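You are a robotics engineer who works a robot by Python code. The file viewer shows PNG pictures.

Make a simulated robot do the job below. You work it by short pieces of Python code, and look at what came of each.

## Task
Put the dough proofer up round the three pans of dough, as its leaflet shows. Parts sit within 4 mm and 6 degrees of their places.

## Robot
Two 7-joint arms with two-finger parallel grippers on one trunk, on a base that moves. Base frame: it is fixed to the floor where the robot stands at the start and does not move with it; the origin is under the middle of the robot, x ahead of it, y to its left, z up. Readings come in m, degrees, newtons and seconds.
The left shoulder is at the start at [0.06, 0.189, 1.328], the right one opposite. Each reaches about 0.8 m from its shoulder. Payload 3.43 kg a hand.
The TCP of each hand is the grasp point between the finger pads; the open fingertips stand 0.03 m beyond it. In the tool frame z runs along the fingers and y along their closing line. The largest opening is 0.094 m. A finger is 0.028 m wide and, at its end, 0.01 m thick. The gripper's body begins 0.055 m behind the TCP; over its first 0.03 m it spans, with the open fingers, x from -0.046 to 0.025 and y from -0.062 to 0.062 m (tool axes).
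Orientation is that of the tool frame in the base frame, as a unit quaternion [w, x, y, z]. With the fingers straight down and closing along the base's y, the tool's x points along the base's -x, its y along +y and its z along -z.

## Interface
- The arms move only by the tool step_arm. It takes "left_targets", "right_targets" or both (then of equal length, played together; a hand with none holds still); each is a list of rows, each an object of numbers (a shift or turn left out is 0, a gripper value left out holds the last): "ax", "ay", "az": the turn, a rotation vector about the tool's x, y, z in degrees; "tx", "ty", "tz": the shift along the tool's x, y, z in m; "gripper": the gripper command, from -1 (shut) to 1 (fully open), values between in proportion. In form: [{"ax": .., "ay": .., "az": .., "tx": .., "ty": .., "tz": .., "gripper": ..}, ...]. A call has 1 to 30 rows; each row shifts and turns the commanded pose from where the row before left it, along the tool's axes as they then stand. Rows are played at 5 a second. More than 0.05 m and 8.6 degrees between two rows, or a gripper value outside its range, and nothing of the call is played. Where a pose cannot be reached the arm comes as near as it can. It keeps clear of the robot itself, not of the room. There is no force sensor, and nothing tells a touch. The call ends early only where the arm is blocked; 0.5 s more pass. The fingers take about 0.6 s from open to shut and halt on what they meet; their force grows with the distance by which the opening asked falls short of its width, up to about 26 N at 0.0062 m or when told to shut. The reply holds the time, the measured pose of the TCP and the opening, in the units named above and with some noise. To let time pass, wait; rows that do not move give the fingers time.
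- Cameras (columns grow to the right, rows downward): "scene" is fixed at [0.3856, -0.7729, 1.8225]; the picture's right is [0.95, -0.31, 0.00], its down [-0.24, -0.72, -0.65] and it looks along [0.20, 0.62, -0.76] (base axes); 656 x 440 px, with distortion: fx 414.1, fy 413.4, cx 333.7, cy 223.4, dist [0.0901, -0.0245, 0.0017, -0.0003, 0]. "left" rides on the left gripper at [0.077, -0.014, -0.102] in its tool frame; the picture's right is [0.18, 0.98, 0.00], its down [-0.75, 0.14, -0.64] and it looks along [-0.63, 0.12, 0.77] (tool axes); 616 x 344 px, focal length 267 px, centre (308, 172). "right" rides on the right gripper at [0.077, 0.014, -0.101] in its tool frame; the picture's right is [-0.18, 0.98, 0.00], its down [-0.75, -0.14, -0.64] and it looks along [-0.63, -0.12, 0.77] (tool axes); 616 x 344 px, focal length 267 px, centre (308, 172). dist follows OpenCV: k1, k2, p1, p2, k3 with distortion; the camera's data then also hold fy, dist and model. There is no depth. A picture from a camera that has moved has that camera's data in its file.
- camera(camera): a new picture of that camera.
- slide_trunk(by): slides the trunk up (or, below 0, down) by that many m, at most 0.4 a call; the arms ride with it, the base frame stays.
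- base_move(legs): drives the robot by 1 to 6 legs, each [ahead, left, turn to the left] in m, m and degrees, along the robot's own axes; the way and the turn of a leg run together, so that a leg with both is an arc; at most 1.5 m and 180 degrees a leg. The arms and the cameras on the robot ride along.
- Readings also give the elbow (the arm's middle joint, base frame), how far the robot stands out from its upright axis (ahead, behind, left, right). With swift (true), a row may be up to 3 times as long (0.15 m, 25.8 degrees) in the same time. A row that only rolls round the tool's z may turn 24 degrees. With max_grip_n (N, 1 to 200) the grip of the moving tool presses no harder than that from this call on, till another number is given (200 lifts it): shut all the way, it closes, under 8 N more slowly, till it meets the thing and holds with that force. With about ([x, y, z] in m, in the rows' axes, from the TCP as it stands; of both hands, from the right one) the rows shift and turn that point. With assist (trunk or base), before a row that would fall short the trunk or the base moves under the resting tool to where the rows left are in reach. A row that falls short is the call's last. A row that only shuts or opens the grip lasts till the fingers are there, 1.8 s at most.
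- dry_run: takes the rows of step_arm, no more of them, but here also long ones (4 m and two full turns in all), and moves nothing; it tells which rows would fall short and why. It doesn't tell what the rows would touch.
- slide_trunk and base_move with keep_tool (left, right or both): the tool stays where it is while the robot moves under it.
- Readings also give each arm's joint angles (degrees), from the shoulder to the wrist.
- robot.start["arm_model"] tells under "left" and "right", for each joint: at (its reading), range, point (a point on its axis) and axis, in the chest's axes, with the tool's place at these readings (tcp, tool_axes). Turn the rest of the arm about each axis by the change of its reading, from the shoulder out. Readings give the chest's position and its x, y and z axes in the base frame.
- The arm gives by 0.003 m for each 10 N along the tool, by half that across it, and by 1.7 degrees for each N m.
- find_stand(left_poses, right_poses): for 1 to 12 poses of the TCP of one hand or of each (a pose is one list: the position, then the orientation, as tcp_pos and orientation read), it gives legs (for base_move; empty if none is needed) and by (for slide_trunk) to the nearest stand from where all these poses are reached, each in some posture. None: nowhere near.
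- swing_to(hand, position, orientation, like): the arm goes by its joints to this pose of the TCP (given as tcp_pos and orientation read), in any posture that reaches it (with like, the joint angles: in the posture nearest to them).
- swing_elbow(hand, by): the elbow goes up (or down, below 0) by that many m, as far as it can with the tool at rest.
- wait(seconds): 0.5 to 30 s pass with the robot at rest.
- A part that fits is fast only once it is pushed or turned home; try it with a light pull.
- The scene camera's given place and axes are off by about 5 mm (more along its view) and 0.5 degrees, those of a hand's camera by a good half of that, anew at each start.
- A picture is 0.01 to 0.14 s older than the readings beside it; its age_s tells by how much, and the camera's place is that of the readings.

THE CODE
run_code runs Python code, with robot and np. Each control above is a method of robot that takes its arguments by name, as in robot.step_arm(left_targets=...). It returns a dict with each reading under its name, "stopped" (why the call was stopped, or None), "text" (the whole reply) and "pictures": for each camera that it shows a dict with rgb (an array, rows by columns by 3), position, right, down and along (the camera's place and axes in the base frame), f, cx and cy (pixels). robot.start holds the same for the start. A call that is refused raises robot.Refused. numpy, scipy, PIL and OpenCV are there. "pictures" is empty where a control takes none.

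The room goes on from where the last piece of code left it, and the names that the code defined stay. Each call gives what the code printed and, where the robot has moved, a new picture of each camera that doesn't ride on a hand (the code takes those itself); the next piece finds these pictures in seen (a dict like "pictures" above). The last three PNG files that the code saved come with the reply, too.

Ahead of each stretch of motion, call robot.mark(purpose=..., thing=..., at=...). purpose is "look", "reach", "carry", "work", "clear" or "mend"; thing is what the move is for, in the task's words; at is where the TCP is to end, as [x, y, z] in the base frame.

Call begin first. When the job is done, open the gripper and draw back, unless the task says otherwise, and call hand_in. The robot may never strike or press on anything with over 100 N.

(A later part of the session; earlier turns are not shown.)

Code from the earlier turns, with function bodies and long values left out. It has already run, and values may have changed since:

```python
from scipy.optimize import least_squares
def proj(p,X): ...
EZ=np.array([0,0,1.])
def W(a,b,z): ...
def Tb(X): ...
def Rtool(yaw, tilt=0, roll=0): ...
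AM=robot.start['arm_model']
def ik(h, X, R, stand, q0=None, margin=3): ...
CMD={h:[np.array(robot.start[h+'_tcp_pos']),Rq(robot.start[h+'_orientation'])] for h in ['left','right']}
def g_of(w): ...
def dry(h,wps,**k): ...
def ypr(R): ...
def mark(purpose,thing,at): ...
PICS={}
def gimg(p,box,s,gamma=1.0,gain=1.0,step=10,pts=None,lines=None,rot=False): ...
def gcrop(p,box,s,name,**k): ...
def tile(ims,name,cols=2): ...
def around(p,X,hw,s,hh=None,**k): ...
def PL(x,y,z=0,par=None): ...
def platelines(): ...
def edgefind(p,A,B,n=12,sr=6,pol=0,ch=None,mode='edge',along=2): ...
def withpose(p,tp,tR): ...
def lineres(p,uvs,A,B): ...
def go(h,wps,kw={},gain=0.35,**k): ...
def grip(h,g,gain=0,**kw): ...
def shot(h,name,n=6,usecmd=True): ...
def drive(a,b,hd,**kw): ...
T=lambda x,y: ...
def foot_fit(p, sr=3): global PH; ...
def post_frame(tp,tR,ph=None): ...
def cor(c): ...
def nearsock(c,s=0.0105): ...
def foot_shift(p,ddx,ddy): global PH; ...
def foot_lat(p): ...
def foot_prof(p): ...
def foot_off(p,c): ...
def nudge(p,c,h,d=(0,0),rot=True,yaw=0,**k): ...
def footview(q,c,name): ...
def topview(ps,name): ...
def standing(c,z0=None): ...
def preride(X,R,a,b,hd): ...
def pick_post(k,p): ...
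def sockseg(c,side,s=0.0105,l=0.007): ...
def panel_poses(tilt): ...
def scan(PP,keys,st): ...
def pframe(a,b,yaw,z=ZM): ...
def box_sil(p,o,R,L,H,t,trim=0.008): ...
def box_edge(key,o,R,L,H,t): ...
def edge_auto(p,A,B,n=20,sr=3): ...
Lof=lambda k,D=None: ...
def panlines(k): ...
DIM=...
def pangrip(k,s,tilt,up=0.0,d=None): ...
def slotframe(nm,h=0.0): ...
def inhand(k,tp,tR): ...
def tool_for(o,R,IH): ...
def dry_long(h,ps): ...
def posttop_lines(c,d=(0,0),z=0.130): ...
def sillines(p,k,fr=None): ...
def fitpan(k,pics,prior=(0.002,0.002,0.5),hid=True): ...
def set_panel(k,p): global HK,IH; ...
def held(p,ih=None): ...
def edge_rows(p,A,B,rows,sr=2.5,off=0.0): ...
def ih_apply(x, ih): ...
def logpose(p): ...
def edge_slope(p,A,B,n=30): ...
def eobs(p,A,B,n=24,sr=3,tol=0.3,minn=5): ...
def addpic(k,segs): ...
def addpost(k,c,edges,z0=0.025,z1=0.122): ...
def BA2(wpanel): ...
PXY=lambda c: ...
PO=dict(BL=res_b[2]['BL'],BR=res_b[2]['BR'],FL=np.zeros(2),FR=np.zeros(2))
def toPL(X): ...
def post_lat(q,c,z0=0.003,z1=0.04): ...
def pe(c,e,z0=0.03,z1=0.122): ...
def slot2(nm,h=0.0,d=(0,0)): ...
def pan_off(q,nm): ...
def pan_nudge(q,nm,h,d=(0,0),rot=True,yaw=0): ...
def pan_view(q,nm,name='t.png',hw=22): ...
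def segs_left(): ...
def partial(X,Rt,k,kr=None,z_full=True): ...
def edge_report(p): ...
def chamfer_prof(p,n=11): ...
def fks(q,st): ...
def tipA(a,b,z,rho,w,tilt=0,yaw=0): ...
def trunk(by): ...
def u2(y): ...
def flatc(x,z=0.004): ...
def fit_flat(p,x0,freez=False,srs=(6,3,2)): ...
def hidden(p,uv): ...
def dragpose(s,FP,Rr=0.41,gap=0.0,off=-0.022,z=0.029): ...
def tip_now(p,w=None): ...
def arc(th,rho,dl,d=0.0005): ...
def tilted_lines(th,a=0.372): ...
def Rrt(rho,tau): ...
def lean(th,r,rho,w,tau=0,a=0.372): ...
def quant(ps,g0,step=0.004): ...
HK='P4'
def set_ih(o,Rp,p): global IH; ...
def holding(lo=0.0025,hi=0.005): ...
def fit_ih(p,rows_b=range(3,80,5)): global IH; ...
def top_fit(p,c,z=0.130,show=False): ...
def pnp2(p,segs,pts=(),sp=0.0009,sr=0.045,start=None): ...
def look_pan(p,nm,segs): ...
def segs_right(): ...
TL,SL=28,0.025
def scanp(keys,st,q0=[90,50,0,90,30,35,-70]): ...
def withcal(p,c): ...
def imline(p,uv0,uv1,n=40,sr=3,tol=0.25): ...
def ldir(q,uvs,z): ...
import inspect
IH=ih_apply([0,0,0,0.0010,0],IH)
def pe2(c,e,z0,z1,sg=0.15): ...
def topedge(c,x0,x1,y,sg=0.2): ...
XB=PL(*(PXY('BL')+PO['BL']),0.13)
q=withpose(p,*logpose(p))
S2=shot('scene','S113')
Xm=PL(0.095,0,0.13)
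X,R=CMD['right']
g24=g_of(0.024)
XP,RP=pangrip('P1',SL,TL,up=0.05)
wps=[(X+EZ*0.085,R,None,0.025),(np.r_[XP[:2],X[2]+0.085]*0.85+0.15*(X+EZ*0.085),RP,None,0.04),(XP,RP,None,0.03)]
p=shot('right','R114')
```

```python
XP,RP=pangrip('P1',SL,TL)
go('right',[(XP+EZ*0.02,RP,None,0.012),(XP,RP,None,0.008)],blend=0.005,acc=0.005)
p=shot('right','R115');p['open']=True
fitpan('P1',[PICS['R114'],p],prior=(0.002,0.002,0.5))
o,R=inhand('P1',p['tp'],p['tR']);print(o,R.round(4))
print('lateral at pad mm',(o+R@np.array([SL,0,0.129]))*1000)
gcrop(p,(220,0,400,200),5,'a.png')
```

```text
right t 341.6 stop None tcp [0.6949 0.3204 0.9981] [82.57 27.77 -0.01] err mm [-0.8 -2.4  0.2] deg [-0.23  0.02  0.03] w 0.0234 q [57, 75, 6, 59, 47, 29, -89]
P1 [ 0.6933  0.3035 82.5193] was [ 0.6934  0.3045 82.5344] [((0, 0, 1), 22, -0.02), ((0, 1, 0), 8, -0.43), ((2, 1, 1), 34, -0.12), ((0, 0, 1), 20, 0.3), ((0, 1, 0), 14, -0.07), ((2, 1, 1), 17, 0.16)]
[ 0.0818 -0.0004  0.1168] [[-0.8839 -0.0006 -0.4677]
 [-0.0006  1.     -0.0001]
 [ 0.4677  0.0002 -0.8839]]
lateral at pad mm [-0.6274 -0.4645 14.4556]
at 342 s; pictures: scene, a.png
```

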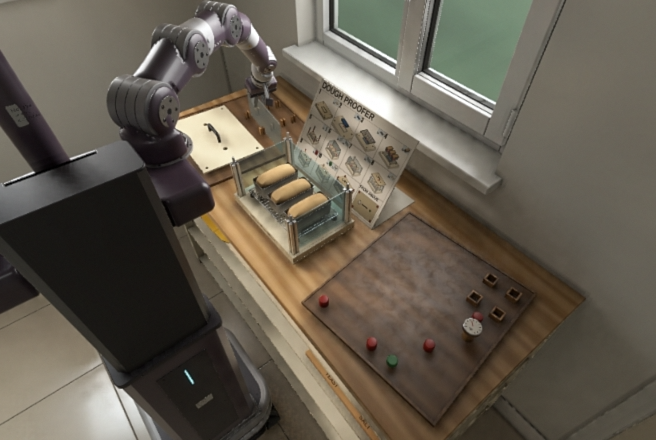

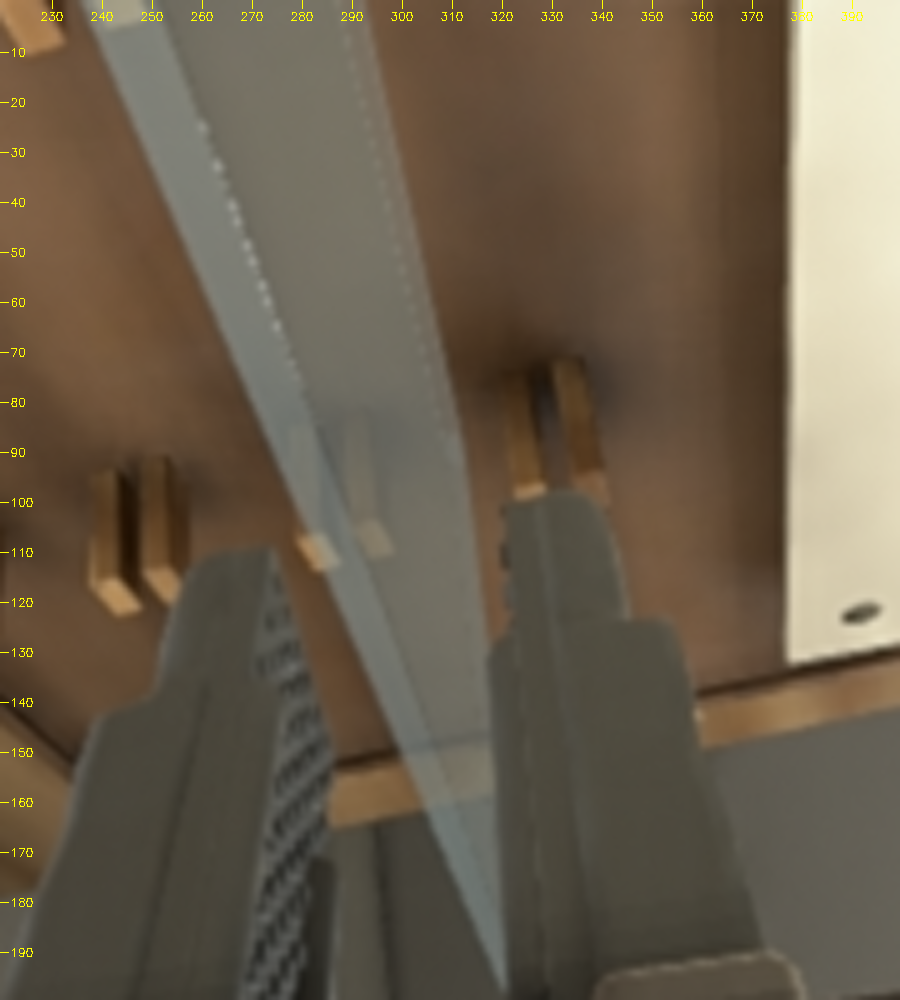

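```python
grip('right',-1);holding();set_panel('P1',PICS['R115'])
mark('carry','front panel',tool_for(*slot2('front',0.0),IH)[0])
X,R=CMD['right'];go('right',[(X+EZ*0.035,R,None,0.01)],acc=0.005);holding()
p=shot('right','R116');chamfer_prof(p);edge_report(p);gcrop(p,(220,0,400,200),5,'a.png')
```

```text
right t 342.2 stop None tcp [0.6944 0.3215 0.9973] [82.63 27.76 -0.  ] err mm [-1.  -0.3 -0.6] deg [-0.23  0.03  0.09] w 0.0035 q [57, 75, 6, 59, 47, 29, -89]
(array([0.0818, 0.    , 0.1168]), array([[-0.8839,  0.    , -0.4677],
       [ 0.    ,  1.    ,  0.    ],
       [ 0.4677,  0.    , -0.8839]]))
right t 343.5 stop None tcp [0.6948 0.3218 1.0326] [82.64 27.79 -0.09] err mm [-0.7  0.1 -0.3] deg [-0.21 -0.05  0.06] w 0.0035 q [57, 69, 7, 63, 45, 30, -87]
model marks [85.76 91.09] [(77, 122.5), (78, 122.4), (79, 123.4), (80, 123.7), (81, 122.7), (82, 121.9), (83, 121.8), (84, 122.2), (85, 123.1), (86, 122.1), (87, 119.7), (88, 118.6), (89, 118.8), (90, 118.7), (91, 117.5), (92, 114.0), (93, 112.7), (94, 112.6), (95, 112.8), (96, 113.6), (97, 112.8), (98, 112.4)]
(0, 0, 1) 0.7(33) 0.6(32) 0.6(33) 0.6(35) 0.6(35) 0.5(35) 0.5(36) 0.5(38) 0.5(37) 0.4(38) 0.4(36) 0.3(37) 0.4(34)
(0, 1, 1) -0.9(21) -0.9(20) -0.9(18) 0.2(18) 0.4(24) 0.3(22) 0.2(30) 0.3(27) 0.5(20) 0.5(22) -0.2(31) 0.2(13) -0.3(11)
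(0, 0, 0) -0.1(12) -0.1(11) -0.2(11) -0.2(12) -0.3(11) -0.1(11) -0.0(11) -0.1(11) -0.2(10) -0.1(11) -0.3(11) -0.1(11) -0.1(10)
(0, 1, 0) -0.3(21) -0.3(21) -0.2(21) -0.2(22) -0.2(24) -0.1(27) -0.1(31) -0.1(33) -0.1(33) -0.2(33) -0.2(30) -0.2(28) -0.2(28)
(2, 1, 1) -0.7(26) -0.4(23) -0.3(24) -0.1(19) -0.1(22) -0.0(20)
at 344 s; pictures: scene, a.png
```

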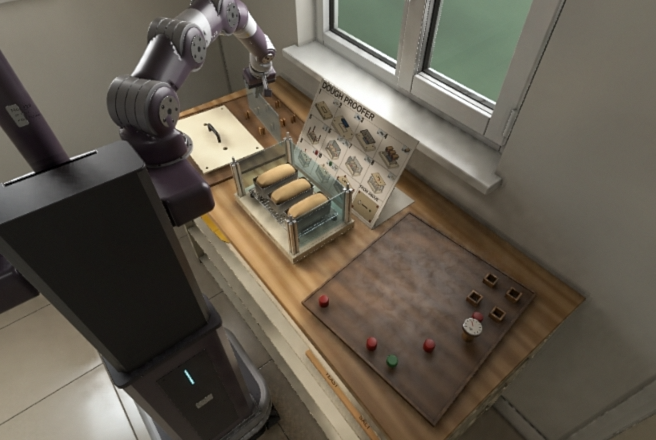

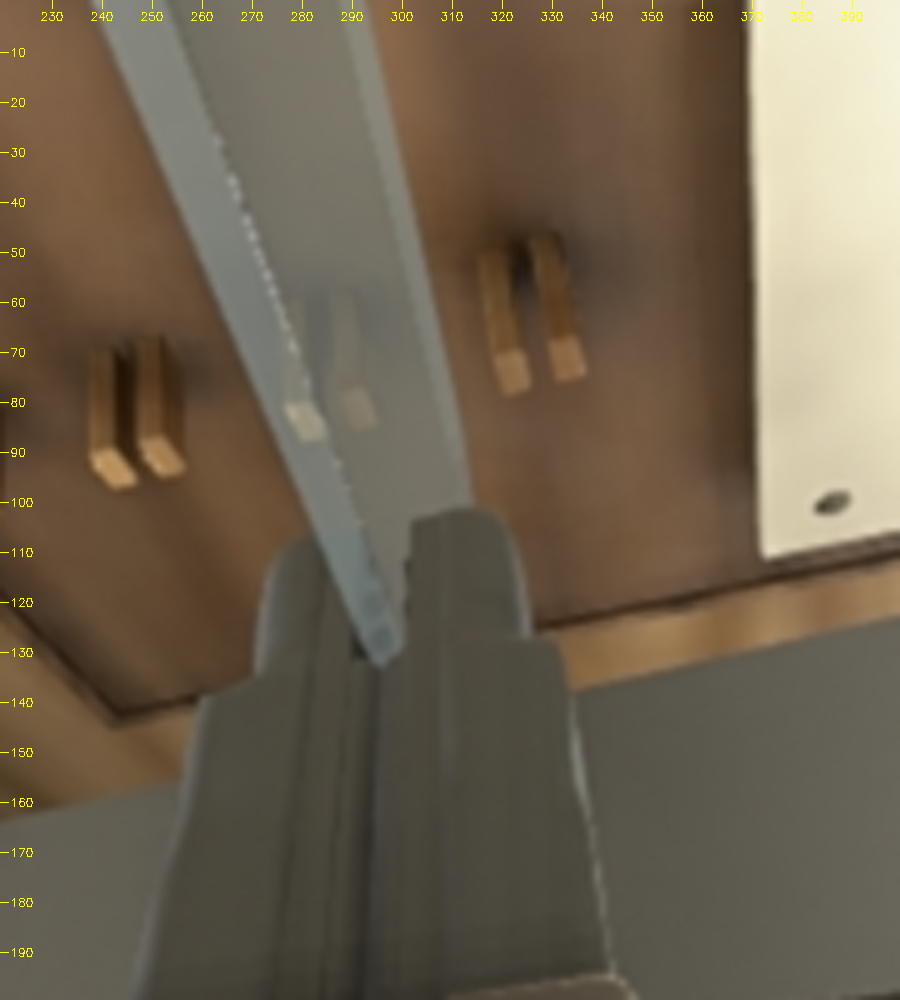

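```python
def fit_ih2(p,rows_b=range(3,80,5)):
    global IH
    L=Lof(HK);fr=held(p);OB=[]
    for key,rows,sg in[((0,0,1),range(3,100,6),0.3),((0,0,0),rows_b,0.25),((0,1,0),rows_b,0.08),((2,1,1),range(92,100,2),0.2)]:
        o=edge_rows(p,*box_edge(key,*fr,L,0.129,0.004),rows,sr=2.0)
        if len(o)>3: m=np.median([x[2] for x in o]);OB.append((key,[x[0] for x in o if abs(x[2]-m)<0.35],sg))
    def f(x):
        fr=held(p,ih_apply([*x,0,0,0],IH));out=[x/np.array([0.0002,0.01])]
        for key,uv,sg in OB: r_=lineres(p,uv,*box_edge(key,*fr,L,0.129,0.004));out+=[(r_-r_.mean())/(sg*np.sqrt(len(r_)/4)),[r_.mean()/(sg*1.5)]]
        return np.concatenate(out)
    s=least_squares(f,np.zeros(2),x_scale=0.001);IH=ih_apply([*s.x,0,0,0],IH);print('in-hand lateral mm',round(s.x[0]*1000,2),'roll',np.degrees(s.x[1]).round(3),'cost',round(s.cost,1))
IH=ih_apply([0,0,0,0.0007,0],IH);fit_ih2(PICS['R116']);chamfer_prof(PICS['R116'],3);edge_report(PICS['R116'])
for stn in[(-0.07,-0.06,90,1.335),(-0.05,-0.04,90,1.335),(-0.05,-0.07,90,1.335),(-0.06,-0.02,90,1.335)]:
    print(stn,[ik('right',*tool_for(*slot2('front',h),IH),stn,[106,34,6,105,36,50,-133]) for h in(0.163,0)])
    for tl in(0,20):
        print('   lid',tl,[ik('right',W(*x),Rtool(y,tl),stn,[80,54,6,85,36,40,-110]) for x,y in[((0.52,0.37,0.925),86),((0.52,0.37,1.09),86),((0.541,-0.09,1.09),90),((0.541,-0.09,1.05),90)]])
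print(AM['right']['range'])
```

```text
in-hand lateral mm 0.11 roll -0.129 cost 1.5
model marks [86.21 91.53] [(85, 123.5), (86, 122.9), (87, 120.2), (88, 119.0), (89, 119.0), (90, 119.0)]
(0, 0, 1) 0.3(33) 0.2(33) 0.2(33) 0.2(36) 0.2(35) 0.2(35) 0.1(36) 0.1(38) 0.1(37) 0.0(38) 0.1(36) 0.1(37) 0.1(34)
(0, 1, 1) -1.2(19) -1.2(18) -1.2(17) -0.2(18) -0.0(24) -0.0(22) -0.2(30) -0.1(27) 0.2(20) 0.2(22) -0.5(31) -0.1(13) -0.6(11)
(0, 0, 0) 0.1(12) 0.1(11) 0.0(11) -0.0(12) -0.1(11) 0.1(11) 0.2(11) 0.2(11) 0.0(10) 0.1(11) -0.1(11) 0.1(11) 0.1(10)
(0, 1, 0) -0.0(21) -0.1(21) 0.0(21) 0.0(22) -0.0(24) 0.1(27) 0.1(31) 0.1(33) 0.1(33) 0.0(33) 0.0(30) 0.0(28) 0.0(28)
(2, 1, 1) -0.6(26) -0.2(23) -0.2(24) 0.0(19) -0.0(22) 0.1(20)
(-0.07, -0.06, 90, 1.335) [(array([ 117.,   29.,    8.,  112.,   33.,   50., -143.]), 0.0), (array([ 117.,   49.,   20.,   99.,   47.,   35., -161.]), 0.0)]
   lid 0 [(array([ 47.,  99.,  -7.,  36.,  -0.,  52., -43.]), 0.0), (array([ 47.,  73., -12.,  67.,  -0.,  52., -43.]), 4.5), (array([ 102.,   46.,    9.,   94.,   -0.,   31., -102.]), 0.0), (array([ 102.,   51.,   10.,   92.,   -0.,   27., -102.]), 0.0)]
   lid 20 [(array([ 53.,  86.,   1.,  59.,  37.,  25., -81.]), 0.0), (array([ 53.,  60.,   1.,  77.,  29.,  32., -72.]), 0.0), (array([ 110.,   51.,    8.,   89.,   28.,   44., -132.]), 0.0), (array([ 110.,   56.,    9.,   86.,   29.,   40., -135.]), 0.0)]
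(-0.05, -0.04, 90, 1.335) [(array([ 121.,   28.,    8.,  114.,   31.,   50., -146.]), 0.0), (array([ 121.,   48.,   21.,  101.,   45.,   34., -164.]), 0.0)]
   lid 0 [(array([ 47.,  88.,  -0.,  52.,  -0.,  40., -43.]), 0.0), (array([ 47.,  62.,   0.,  70.,  -0.,  47., -43.]), 0.0), (array([ 105.,   44.,   10.,   98.,   -0.,   28., -105.]), 0.0), (array([ 105.,   49.,   12.,   95.,   -0.,   24., -105.]), 0.0)]
   lid 20 [(array([ 53.,  79.,   6.,  67.,  48.,  20., -94.]), 0.0), (array([ 53.,  55.,   4.,  85.,  34.,  27., -79.]), 0.0), (array([ 114.,   49.,    9.,   92.,   27.,   43., -136.]), 0.0), (array([ 114.,   54.,   10.,   89.,   29.,   39., -139.]), 0.0)]
(-0.05, -0.07, 90, 1.335) [(array([ 117.,   25.,    9.,  117.,   34.,   47., -145.]), 0.0), (array([ 117.,   46.,   25.,  102.,   51.,   32., -166.]), 0.0)]
   lid 0 [(array([ 45.,  95.,  -5.,  42.,  -0.,  48., -41.]), 0.0), (array([ 45.,  72., -12.,  68.,  -0.,  52., -41.]), 0.2), (array([ 101.,   43.,   11.,   99.,   -0.,   27., -101.]), 0.0), (array([ 101.,   48.,   12.,   97.,   -0.,   23., -101.]), 0.0)]
   lid 20 [(array([ 50.,  84.,   2.,  62.,  40.,  22., -83.]), 0.0), (array([ 50.,  58.,   2.,  80.,  30.,  29., -72.]), 0.0), (array([ 110.,   47.,   10.,   94.,   30.,   40., -135.]), 0.0), (array([ 110.,   52.,   12.,   91.,   32.,   37., -138.]), 0.0)]
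(-0.06, -0.02, 90, 1.335) [(array([ 123.,   37.,   -5.,  116.,   30.,   52., -146.]), 0.0), (array([ 123.,   51.,   17.,   98.,   41.,   37., -161.]), 0.0)]
   lid 0 [(array([ 50.,  86.,   1.,  55.,  -0.,  38., -46.]), 0.0), (array([ 50.,  61.,   1.,  72.,  -0.,  46., -46.]), 0.0), (array([ 107.,   46.,    9.,   94.,   -0.,   31., -107.]), 0.0), (array([ 107.,   51.,   10.,   92.,   -0.,   27., -107.]), 0.0)]
   lid 20 [(array([ 56.,  79.,   7.,  68.,  50.,  21., -98.]), 0.0), (array([ 56.,  54.,   4.,  86.,  36.,  28., -83.]), 0.0), (array([ 116.,   52.,    7.,   87.,   25.,   46., -135.]), 0.0), (array([ 116.,   57.,    8.,   85.,   27.,   43., -138.]), 0.0)]
[[-129.0, 129.0], [-18.0, 155.0], [-26.0, 95.0], [2.0, 147.0], [-164.0, 164.0], [-115.0, 55.0], [-172.0, 172.0]]
at 344 s; pictures: none, as the robot has not moved
```

```python
X,R=CMD['right'];XH,RH=tool_for(*slot2('front',0.164),IH)
Xup=X.copy();Xup[2]=XH[2]+0.002
go('right',[(Xup,R,None,0.025)],acc=0.008);holding()
drive(-0.055,-0.06,90);holding()
wps=[(XH,RH,None,0.035)]
dry('right',wps,acc=0.008)
p=shot('right','R117');chamfer_prof(p);gcrop(p,(0,0,616,344),2.5,'a.png')
```

```text
right t 346.3 stop None tcp [0.6934 0.321  1.1896] [82.56 27.84 -0.06] err mm [-1.8 -0.8 -0.2] deg [-0.16 -0.03 -0.01] w 0.0035 q [57, 52, 2, 71, 33, 41, -72]
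drive stop None False stand [-0.055 -0.058 90.2  ] chest [-0.0531 -0.0586  1.3355] turn [-0.19 -0.2 ]
left t 348.2 stop None tcp [-0.4144  0.2098  1.1303] [109.81  10.05  -0.01] err mm [-1.5  0.   0.7] deg [ 0.04  0.   -0.06] w 0.0198 q [43, -7, 54, 115, 24, 10, -46]
right t 348.2 stop None tcp [0.5809 0.3737 1.1893] [82.42 27.81  0.06] err mm [-0.9 -0.  -0.5] deg [-0.17  0.08  0.08] w 0.0035 q [57, 52, 2, 71, 33, 41, -72]
18 rows; every row is in reach
model marks [86.21 91.53] [(77, 113.7), (78, 113.9), (79, 113.6), (80, 113.3), (81, 113.5), (82, 113.9), (83, 114.0), (84, 114.4), (85, 114.3), (86, 113.8), (87, 112.1), (88, 111.8), (89, 111.3), (90, 111.5), (91, 110.9), (92, 107.8), (93, 107.4), (94, 106.8), (95, 107.2), (96, 107.5), (97, 107.5), (98, 108.0)]
at 348 s; pictures: scene, a.png
```

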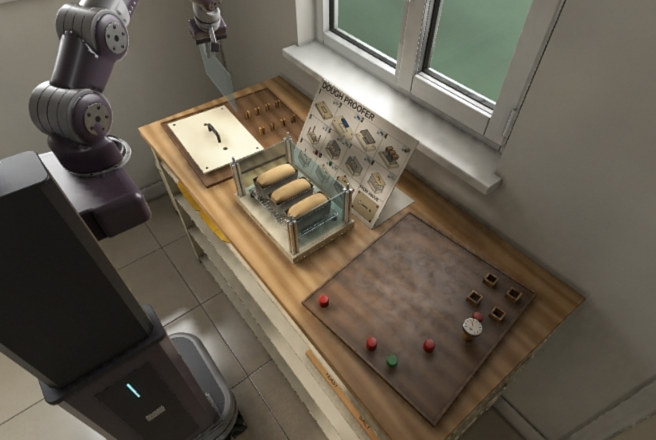

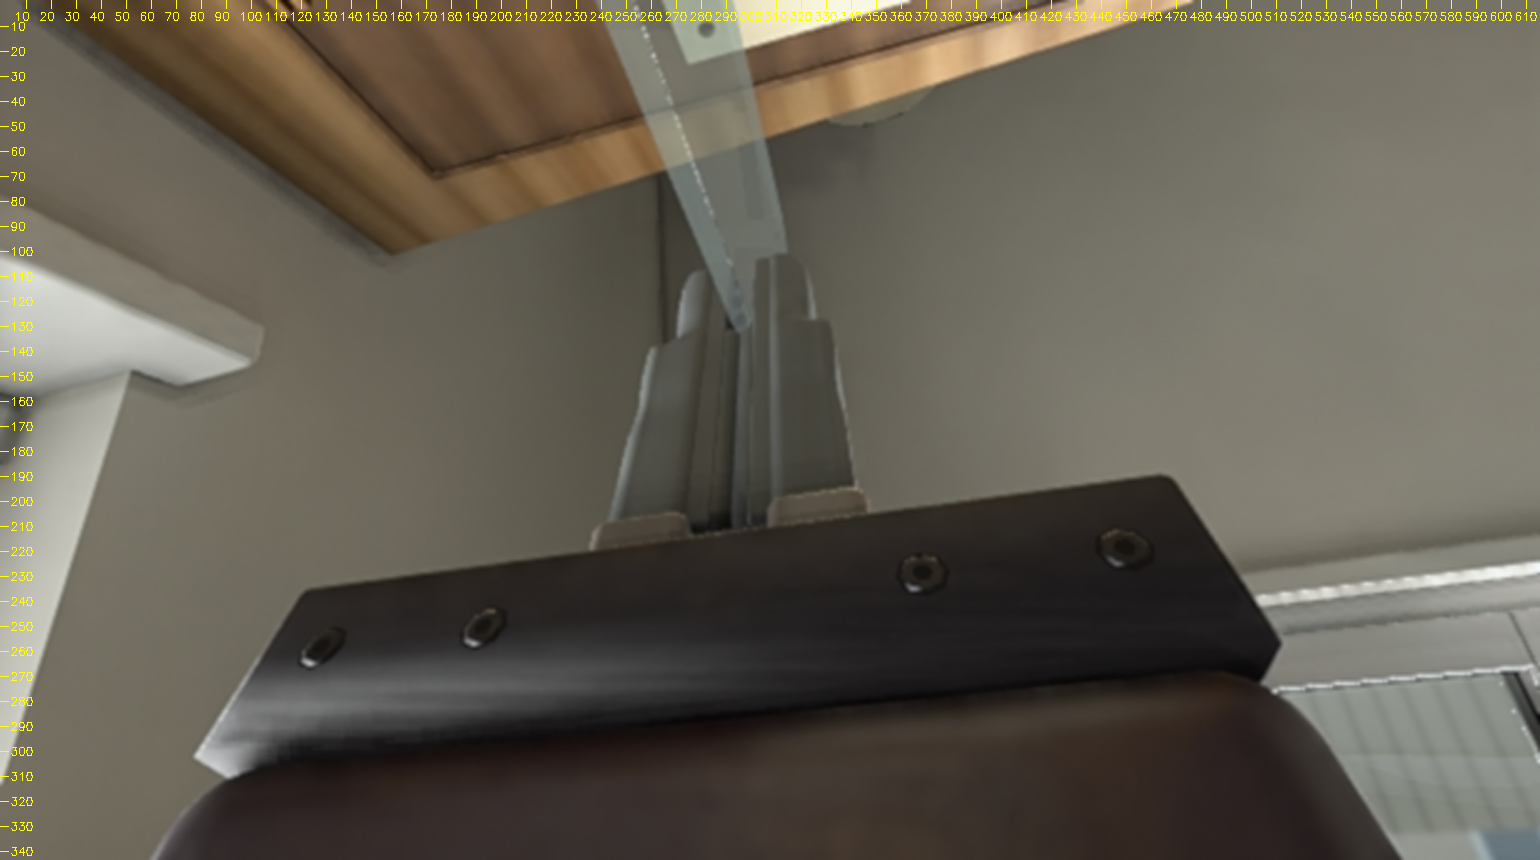

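```python
shot('scene','S117')
go('right',wps,acc=0.008);holding()
p=shot('right','R118');q=withpose(p,*logpose(p));chamfer_prof(p);pan_off(q,'front')
gcrop(q,(0,0,616,200),3,'c.png')
ls=platelines()+posttop_lines('BL',PO['BL'])+posttop_lines('FL',PO['FL'])+standing('BL')+standing('FL')
tile([gimg(q,(270,0,350,100),10),gimg(q,(270,0,350,100),10,lines=ls)],'a.png')
u,v=proj(q,XB)[0];tile([gimg(q,(int(u)-40,20,int(u)+40,130),8),gimg(q,(int(u)-40,20,int(u)+40,130),8,lines=ls)],'b.png')
```

```text
right t 352.9 stop None tcp [ 0.4457 -0.0731  1.1883] [90.   27.98  0.34] err mm [-0.5  0.2  0.4] deg [0.1  0.17 0.  ] w 0.0035 q [118, 19, 23, 106, 32, 51, -143]
model marks [86.21 91.53] [(77, 131.5), (78, 134.5), (79, 138.5), (80, 156.9), (81, 184.6), (82, 168.8), (83, 173.2), (84, 204.4), (85, 215.3), (86, 213.9), (87, 211.3), (88, 211.1), (89, 211.4), (90, 211.8), (91, 211.9), (92, 209.3), (93, 208.1), (94, 208.1), (95, 209.3), (96, 209.8), (97, 209.6), (98, 209.5)]
near [  0.42   0.93 164.16] far [  0.42   0.95 164.63] turn [ 0.17 -0.1   0.  ]
at 353 s; pictures: scene, c.png, a.png, b.png
```

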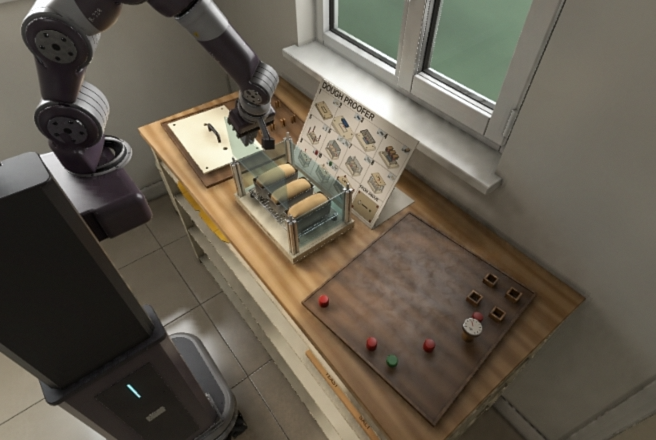

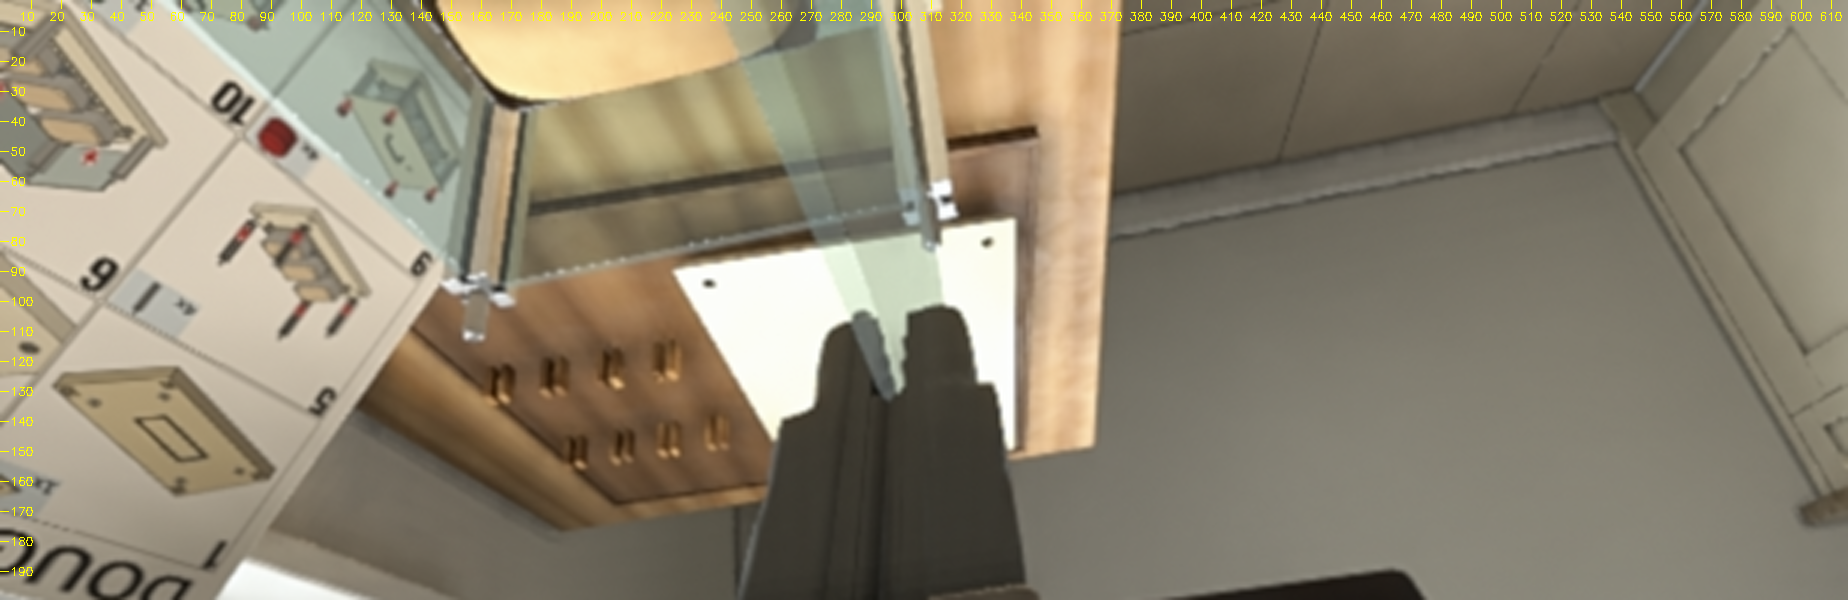

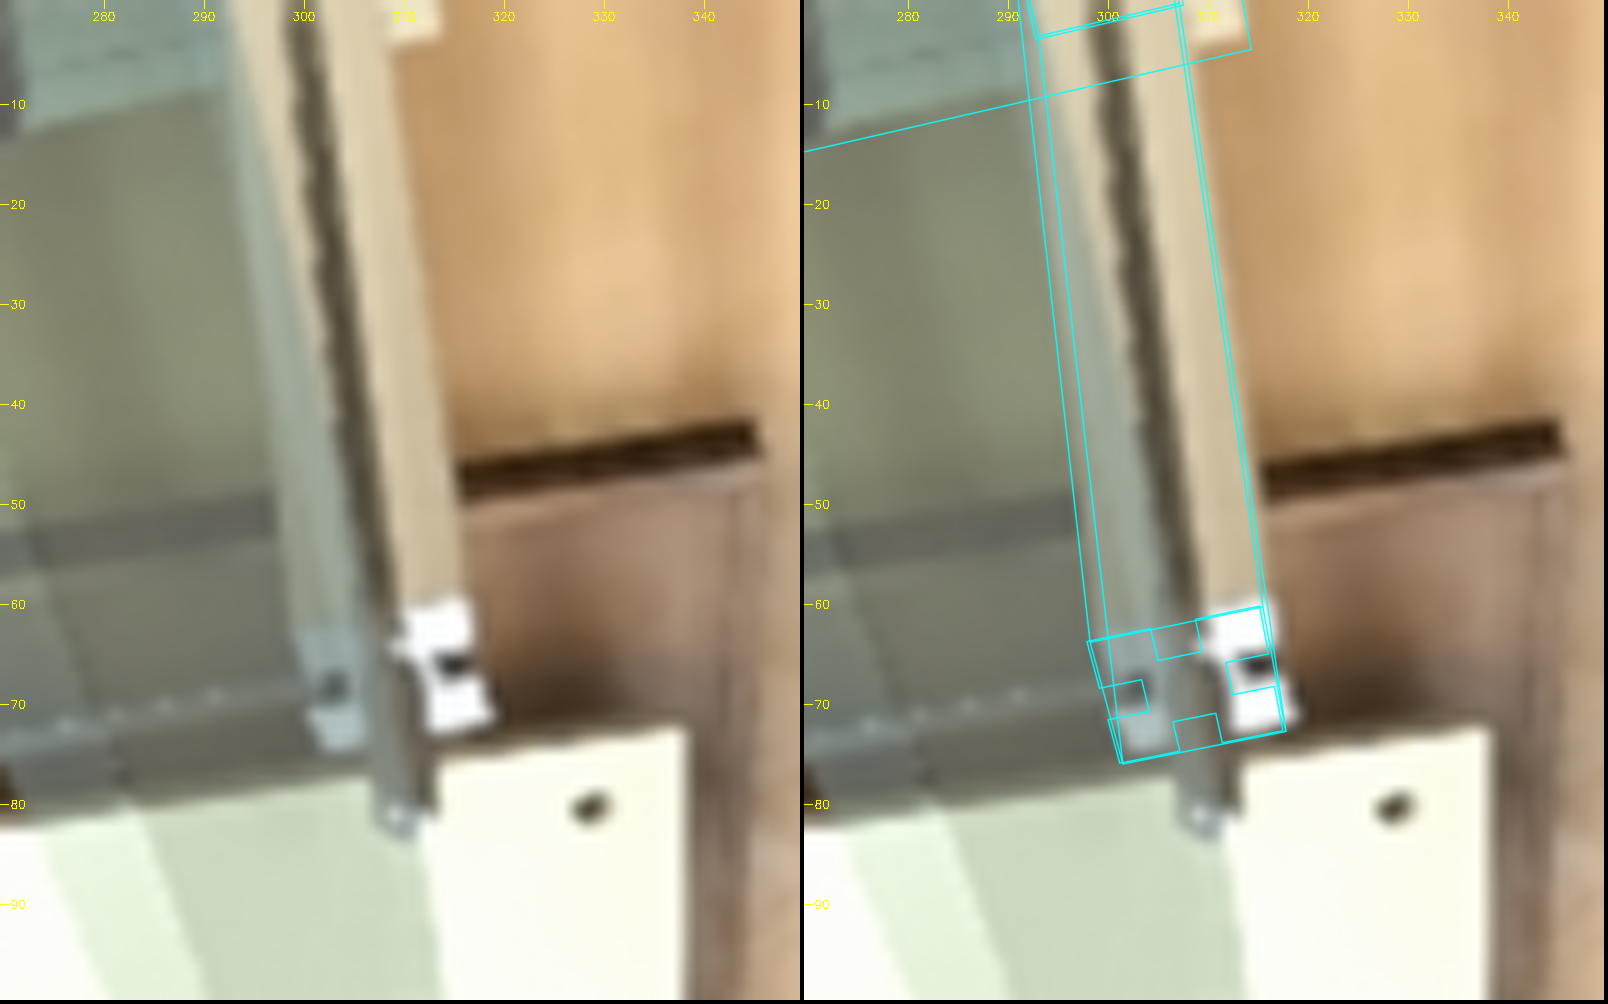

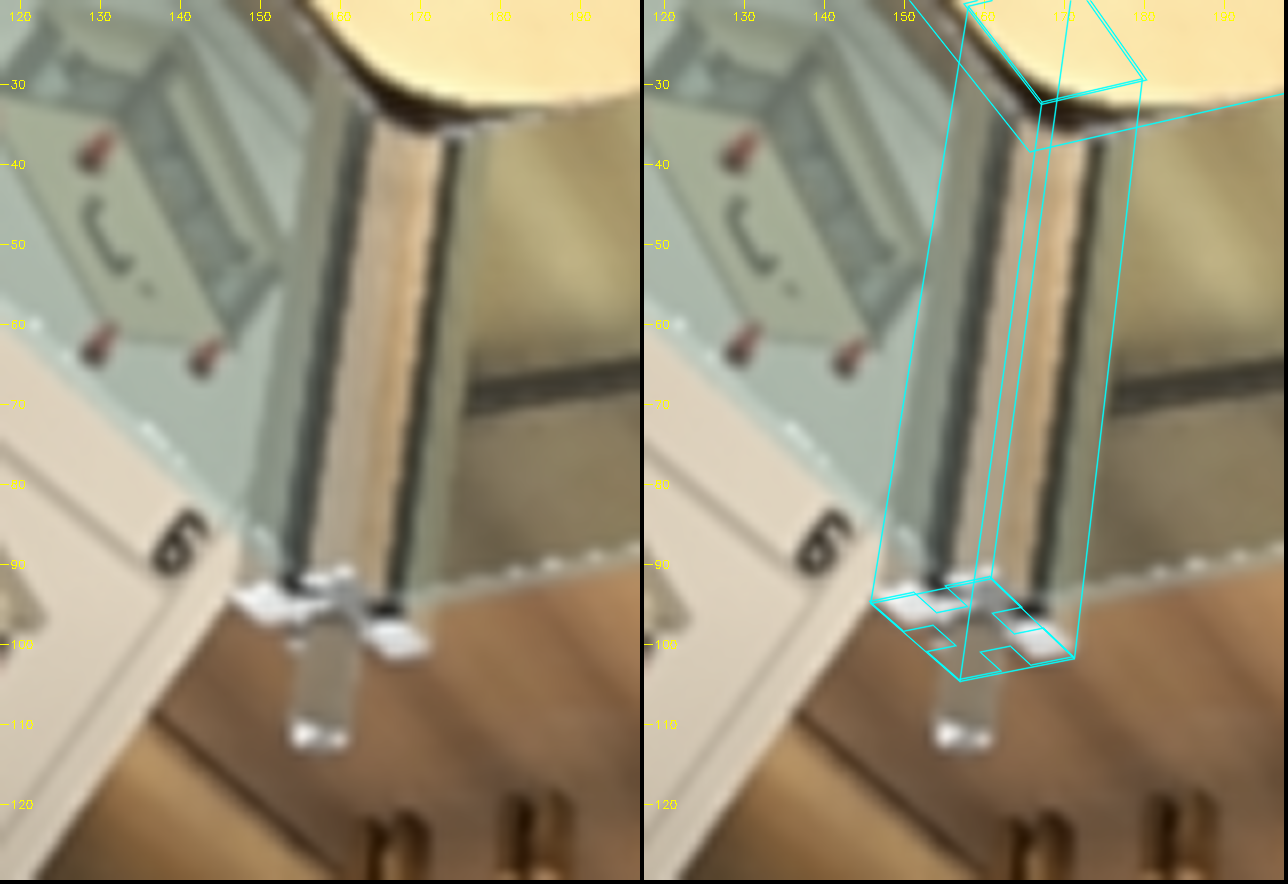

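```python
segsF=[pe2('FL',(-0.01,-0.01),0.03,0.10),pe2('FL',(-0.0026,-0.01),0.03,0.115),pe2('FL',(0.0026,-0.01),0.03,0.09),
 pe2('BL',(-0.0026,-0.01),0.04,0.122),pe2('BL',(-0.01,-0.0026),0.04,0.122)]
for A,B,sg in segsF:
    o=edgefind(q,A,B,n=12,sr=3,along=1.5);print(proj(q,[A,B]).round(0).tolist(),' '.join(f'{x[2]:.1f}({x[1]:.0f})' for x in o))
XFL=PL(*(PXY('FL')+PO['FL']),0.13)
qq=pnp2(p,segsF,[(XFL,proj(q,XFL)[0]+[1.0,-0.7],np.array([0.4,0.3])),(XB,proj(q,XB)[0]+[0,-0.5],np.array([0.5,0.4]))]);pan_off(qq,'front');pan_view(qq,'front')
tile([around(qq,XB,20,16),around(qq,XB,20,16,lines=ls)],'b.png')
```

```text
[[306.0, 1.0], [312.0, 41.0]] 0.5(4) 1.4(20) 1.3(19) 1.3(18) 1.4(18) 1.3(18) 1.4(17) 1.4(16) 1.4(15) 1.4(15) 1.6(24)
[[301.0, 2.0], [307.0, 52.0]] 0.7(39) 0.9(42) 0.8(46) 0.9(48) 0.7(45) 0.8(51) 0.9(46) 0.7(48) 0.9(48) 0.9(44) 0.9(45) 1.0(44)
[[297.0, 3.0], [301.0, 37.0]] 1.2(40) 1.4(42) 1.5(42) 1.2(43) 1.5(42) 1.4(42) 1.3(43) 1.7(43) 1.4(42) 1.6(43) 1.7(40) 1.7(35)
[[163.0, 39.0], [156.0, 87.0]] 0.5(37) 0.6(35) 0.5(40) 0.4(37) 0.5(40) 0.4(38) 0.5(36) 0.5(38) 0.4(38) 0.5(36) 0.5(38) 0.4(38)
[[172.0, 42.0], [165.0, 90.0]] 0.5(47) 0.5(50) 0.4(48) 0.5(47) 0.5(46) 0.6(44) 0.5(42) 0.5(40) 0.5(39) 0.4(37) 0.5(38) 0.4(39)
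dev [ 1.3  0.8 -0.1] [ 0.   -0.01 -0.  ] res [(21, -0.26, 0.07), (23, 0.25, 0.07), (24, -0.37, 0.13), (24, -0.01, 0.07), (24, -0.02, 0.07)] [array([0.1, 0. ]), array([ 0.6, -0.1])]
near [  1.23  -0.44 164.04] far [  1.23  -0.42 164.52] turn [ 0.16 -0.1   0.  ]
at 353 s; pictures: t.png, b.png
```

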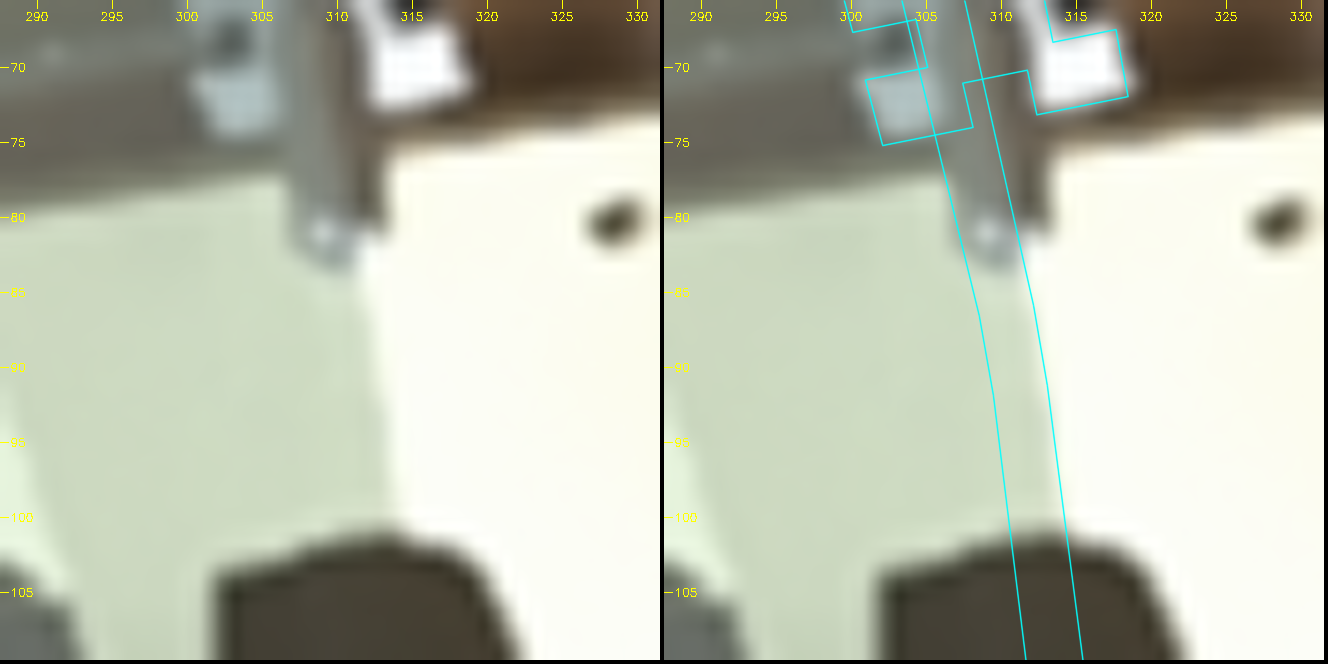

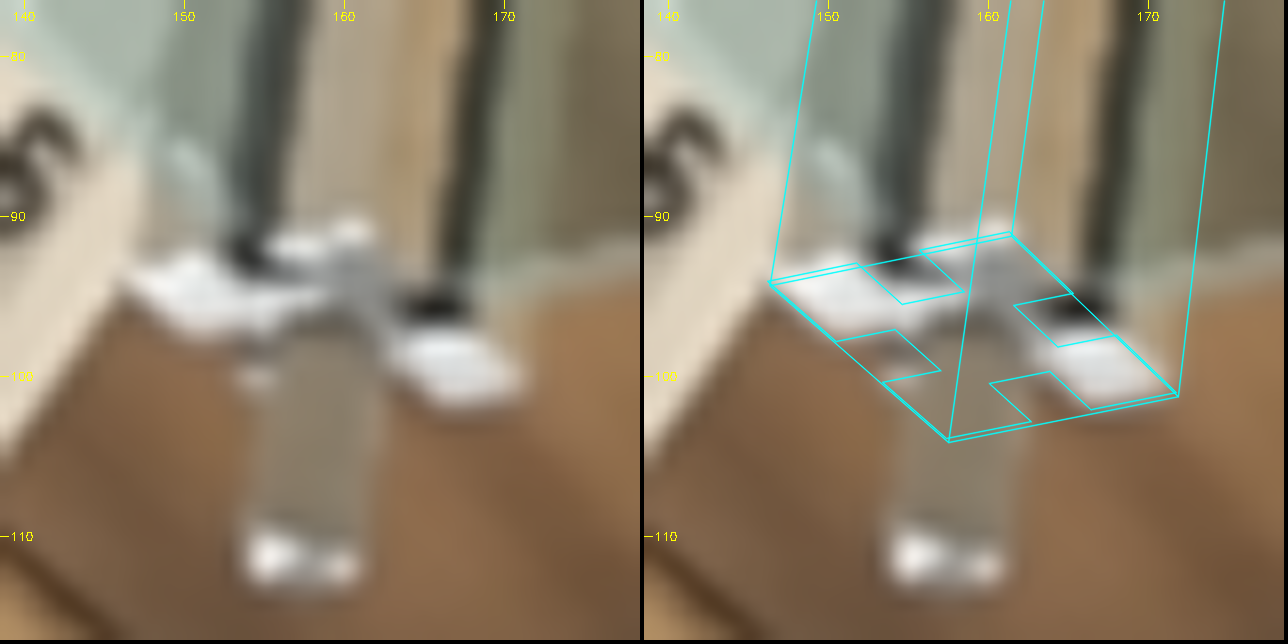

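```python
X,R=partial(*pan_nudge(qq,'front',0.156),0.85,kr=0.7)
go('right',[(X,R,None,0.006),(X-EZ*0.0225,R,None,0.008)],blend=0.003,acc=0.004,gain=0);holding()
p=shot('right','R119');q=withpose(p,*logpose(p));chamfer_prof(p);pan_off(q,'front')
segsF=[pe2('FL',(-0.01,-0.01),0.02,0.10),pe2('FL',(-0.0026,-0.01),0.01,0.09),pe2('FL',(0.0026,-0.01),0.005,0.06),
 pe2('BL',(-0.0026,-0.01),0.04,0.122),pe2('BL',(-0.01,-0.0026),0.04,0.122)]
qq=pnp2(p,segsF);pan_off(qq,'front');pan_view(qq,'front',hw=18)
tile([around(qq,XB,20,16),around(qq,XB,20,16,lines=ls)],'b.png')
```

```text
right t 354.5 stop None tcp [ 0.4444 -0.0741  1.1582] [90.17 27.81 -0.11] err mm [-0.8 -0.1  0.9] deg [-0.   -0.12 -0.02] w 0.0035 q [118, 22, 26, 106, 34, 47, -147]
model marks [86.21 91.53] [(77, 120.4), (78, 120.0), (79, 119.6), (80, 118.3), (81, 117.4), (82, 119.4), (83, 120.6), (84, 122.9), (85, 124.7), (86, 125.5), (87, 122.6), (88, 114.9), (89, 114.4), (90, 117.6), (91, 117.5), (92, 113.6), (93, 112.6), (94, 112.6), (95, 112.9), (96, 113.1), (97, 113.5), (98, 113.6)]
near [ -0.99   1.4  134.54] far [ -0.99   1.21 134.19] turn [-0.22  0.07 -0.04]
dev [ 1.3  0.8 -0. ] [ 0.   -0.01  0.  ] res [(22, -0.16, 0.13), (24, 0.23, 0.08), (24, -0.43, 0.16), (24, 0.05, 0.06), (24, 0.04, 0.08)] []
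near [ -0.2    0.05 134.53] far [ -0.2   -0.13 134.2 ] turn [-0.23  0.07 -0.04]
at 355 s; pictures: scene, t.png, b.png
```

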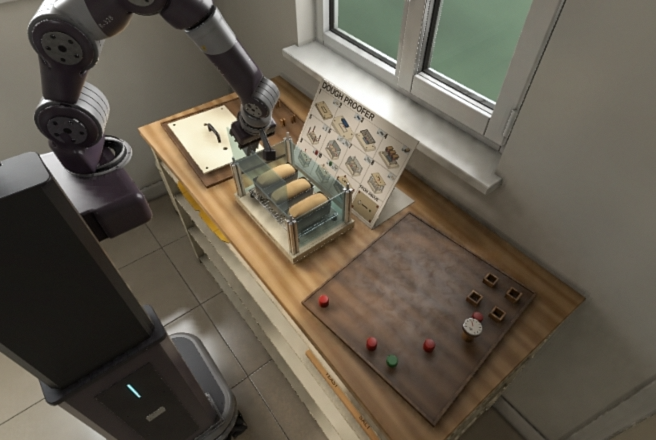

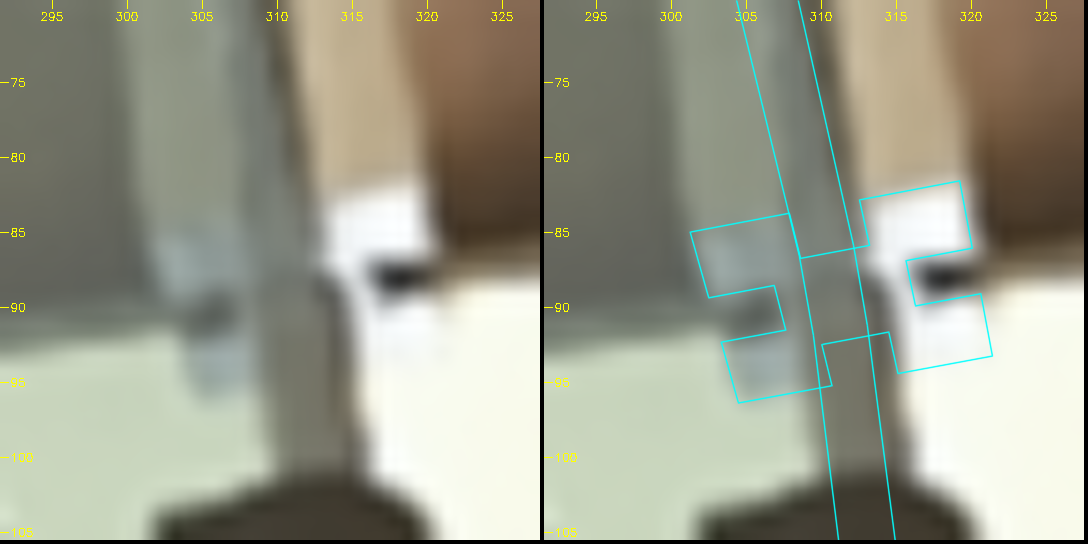

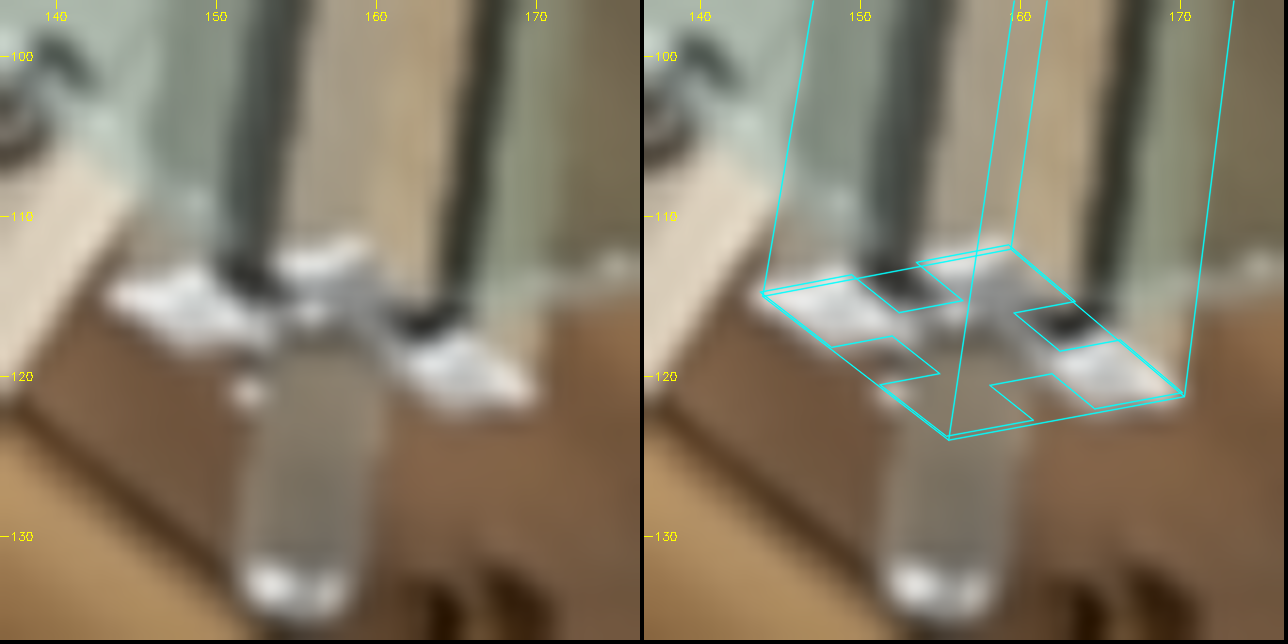

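```python
S0=shot('scene','S119');X,R=CMD['right']
go('right',[(X-EZ*0.013,R,None,0.002)],acc=0.004,gain=0);holding()
p=shot('right','R120');q=withpose(p,*logpose(p));chamfer_prof(p);pan_off(q,'front');pan_view(q,'front',hw=18)
S1=shot('scene','S120');Xn=PL(*(PXY('FR')),0.13)
tile([around(S0,Xn,26,14),around(S1,Xn,26,14)],'a.png')
```

```text
right t 356.2 stop None tcp [ 0.4461 -0.0744  1.1446] [90.2  27.82 -0.12] err mm [ 0.9 -0.4  0.3] deg [ 0.01 -0.13  0.01] w 0.0035 q [119, 23, 27, 105, 35, 45, -148]
model marks [86.21 91.53] [(77, 111.1), (78, 111.4), (79, 110.8), (80, 110.0), (81, 108.7), (82, 109.3), (83, 109.2), (84, 108.1), (85, 107.5), (86, 103.7), (87, 100.2), (88, 99.8), (89, 100.1), (90, 100.4), (91, 97.9), (92, 93.5), (93, 95.8), (94, 98.4), (95, 103.3), (96, 113.1), (97, 112.1), (98, 102.9)]
near [ -1.26  -0.36 120.94] far [ -1.26  -0.39 120.64] turn [-0.23  0.06 -0.01]
at 356 s; pictures: scene, t.png, a.png
```

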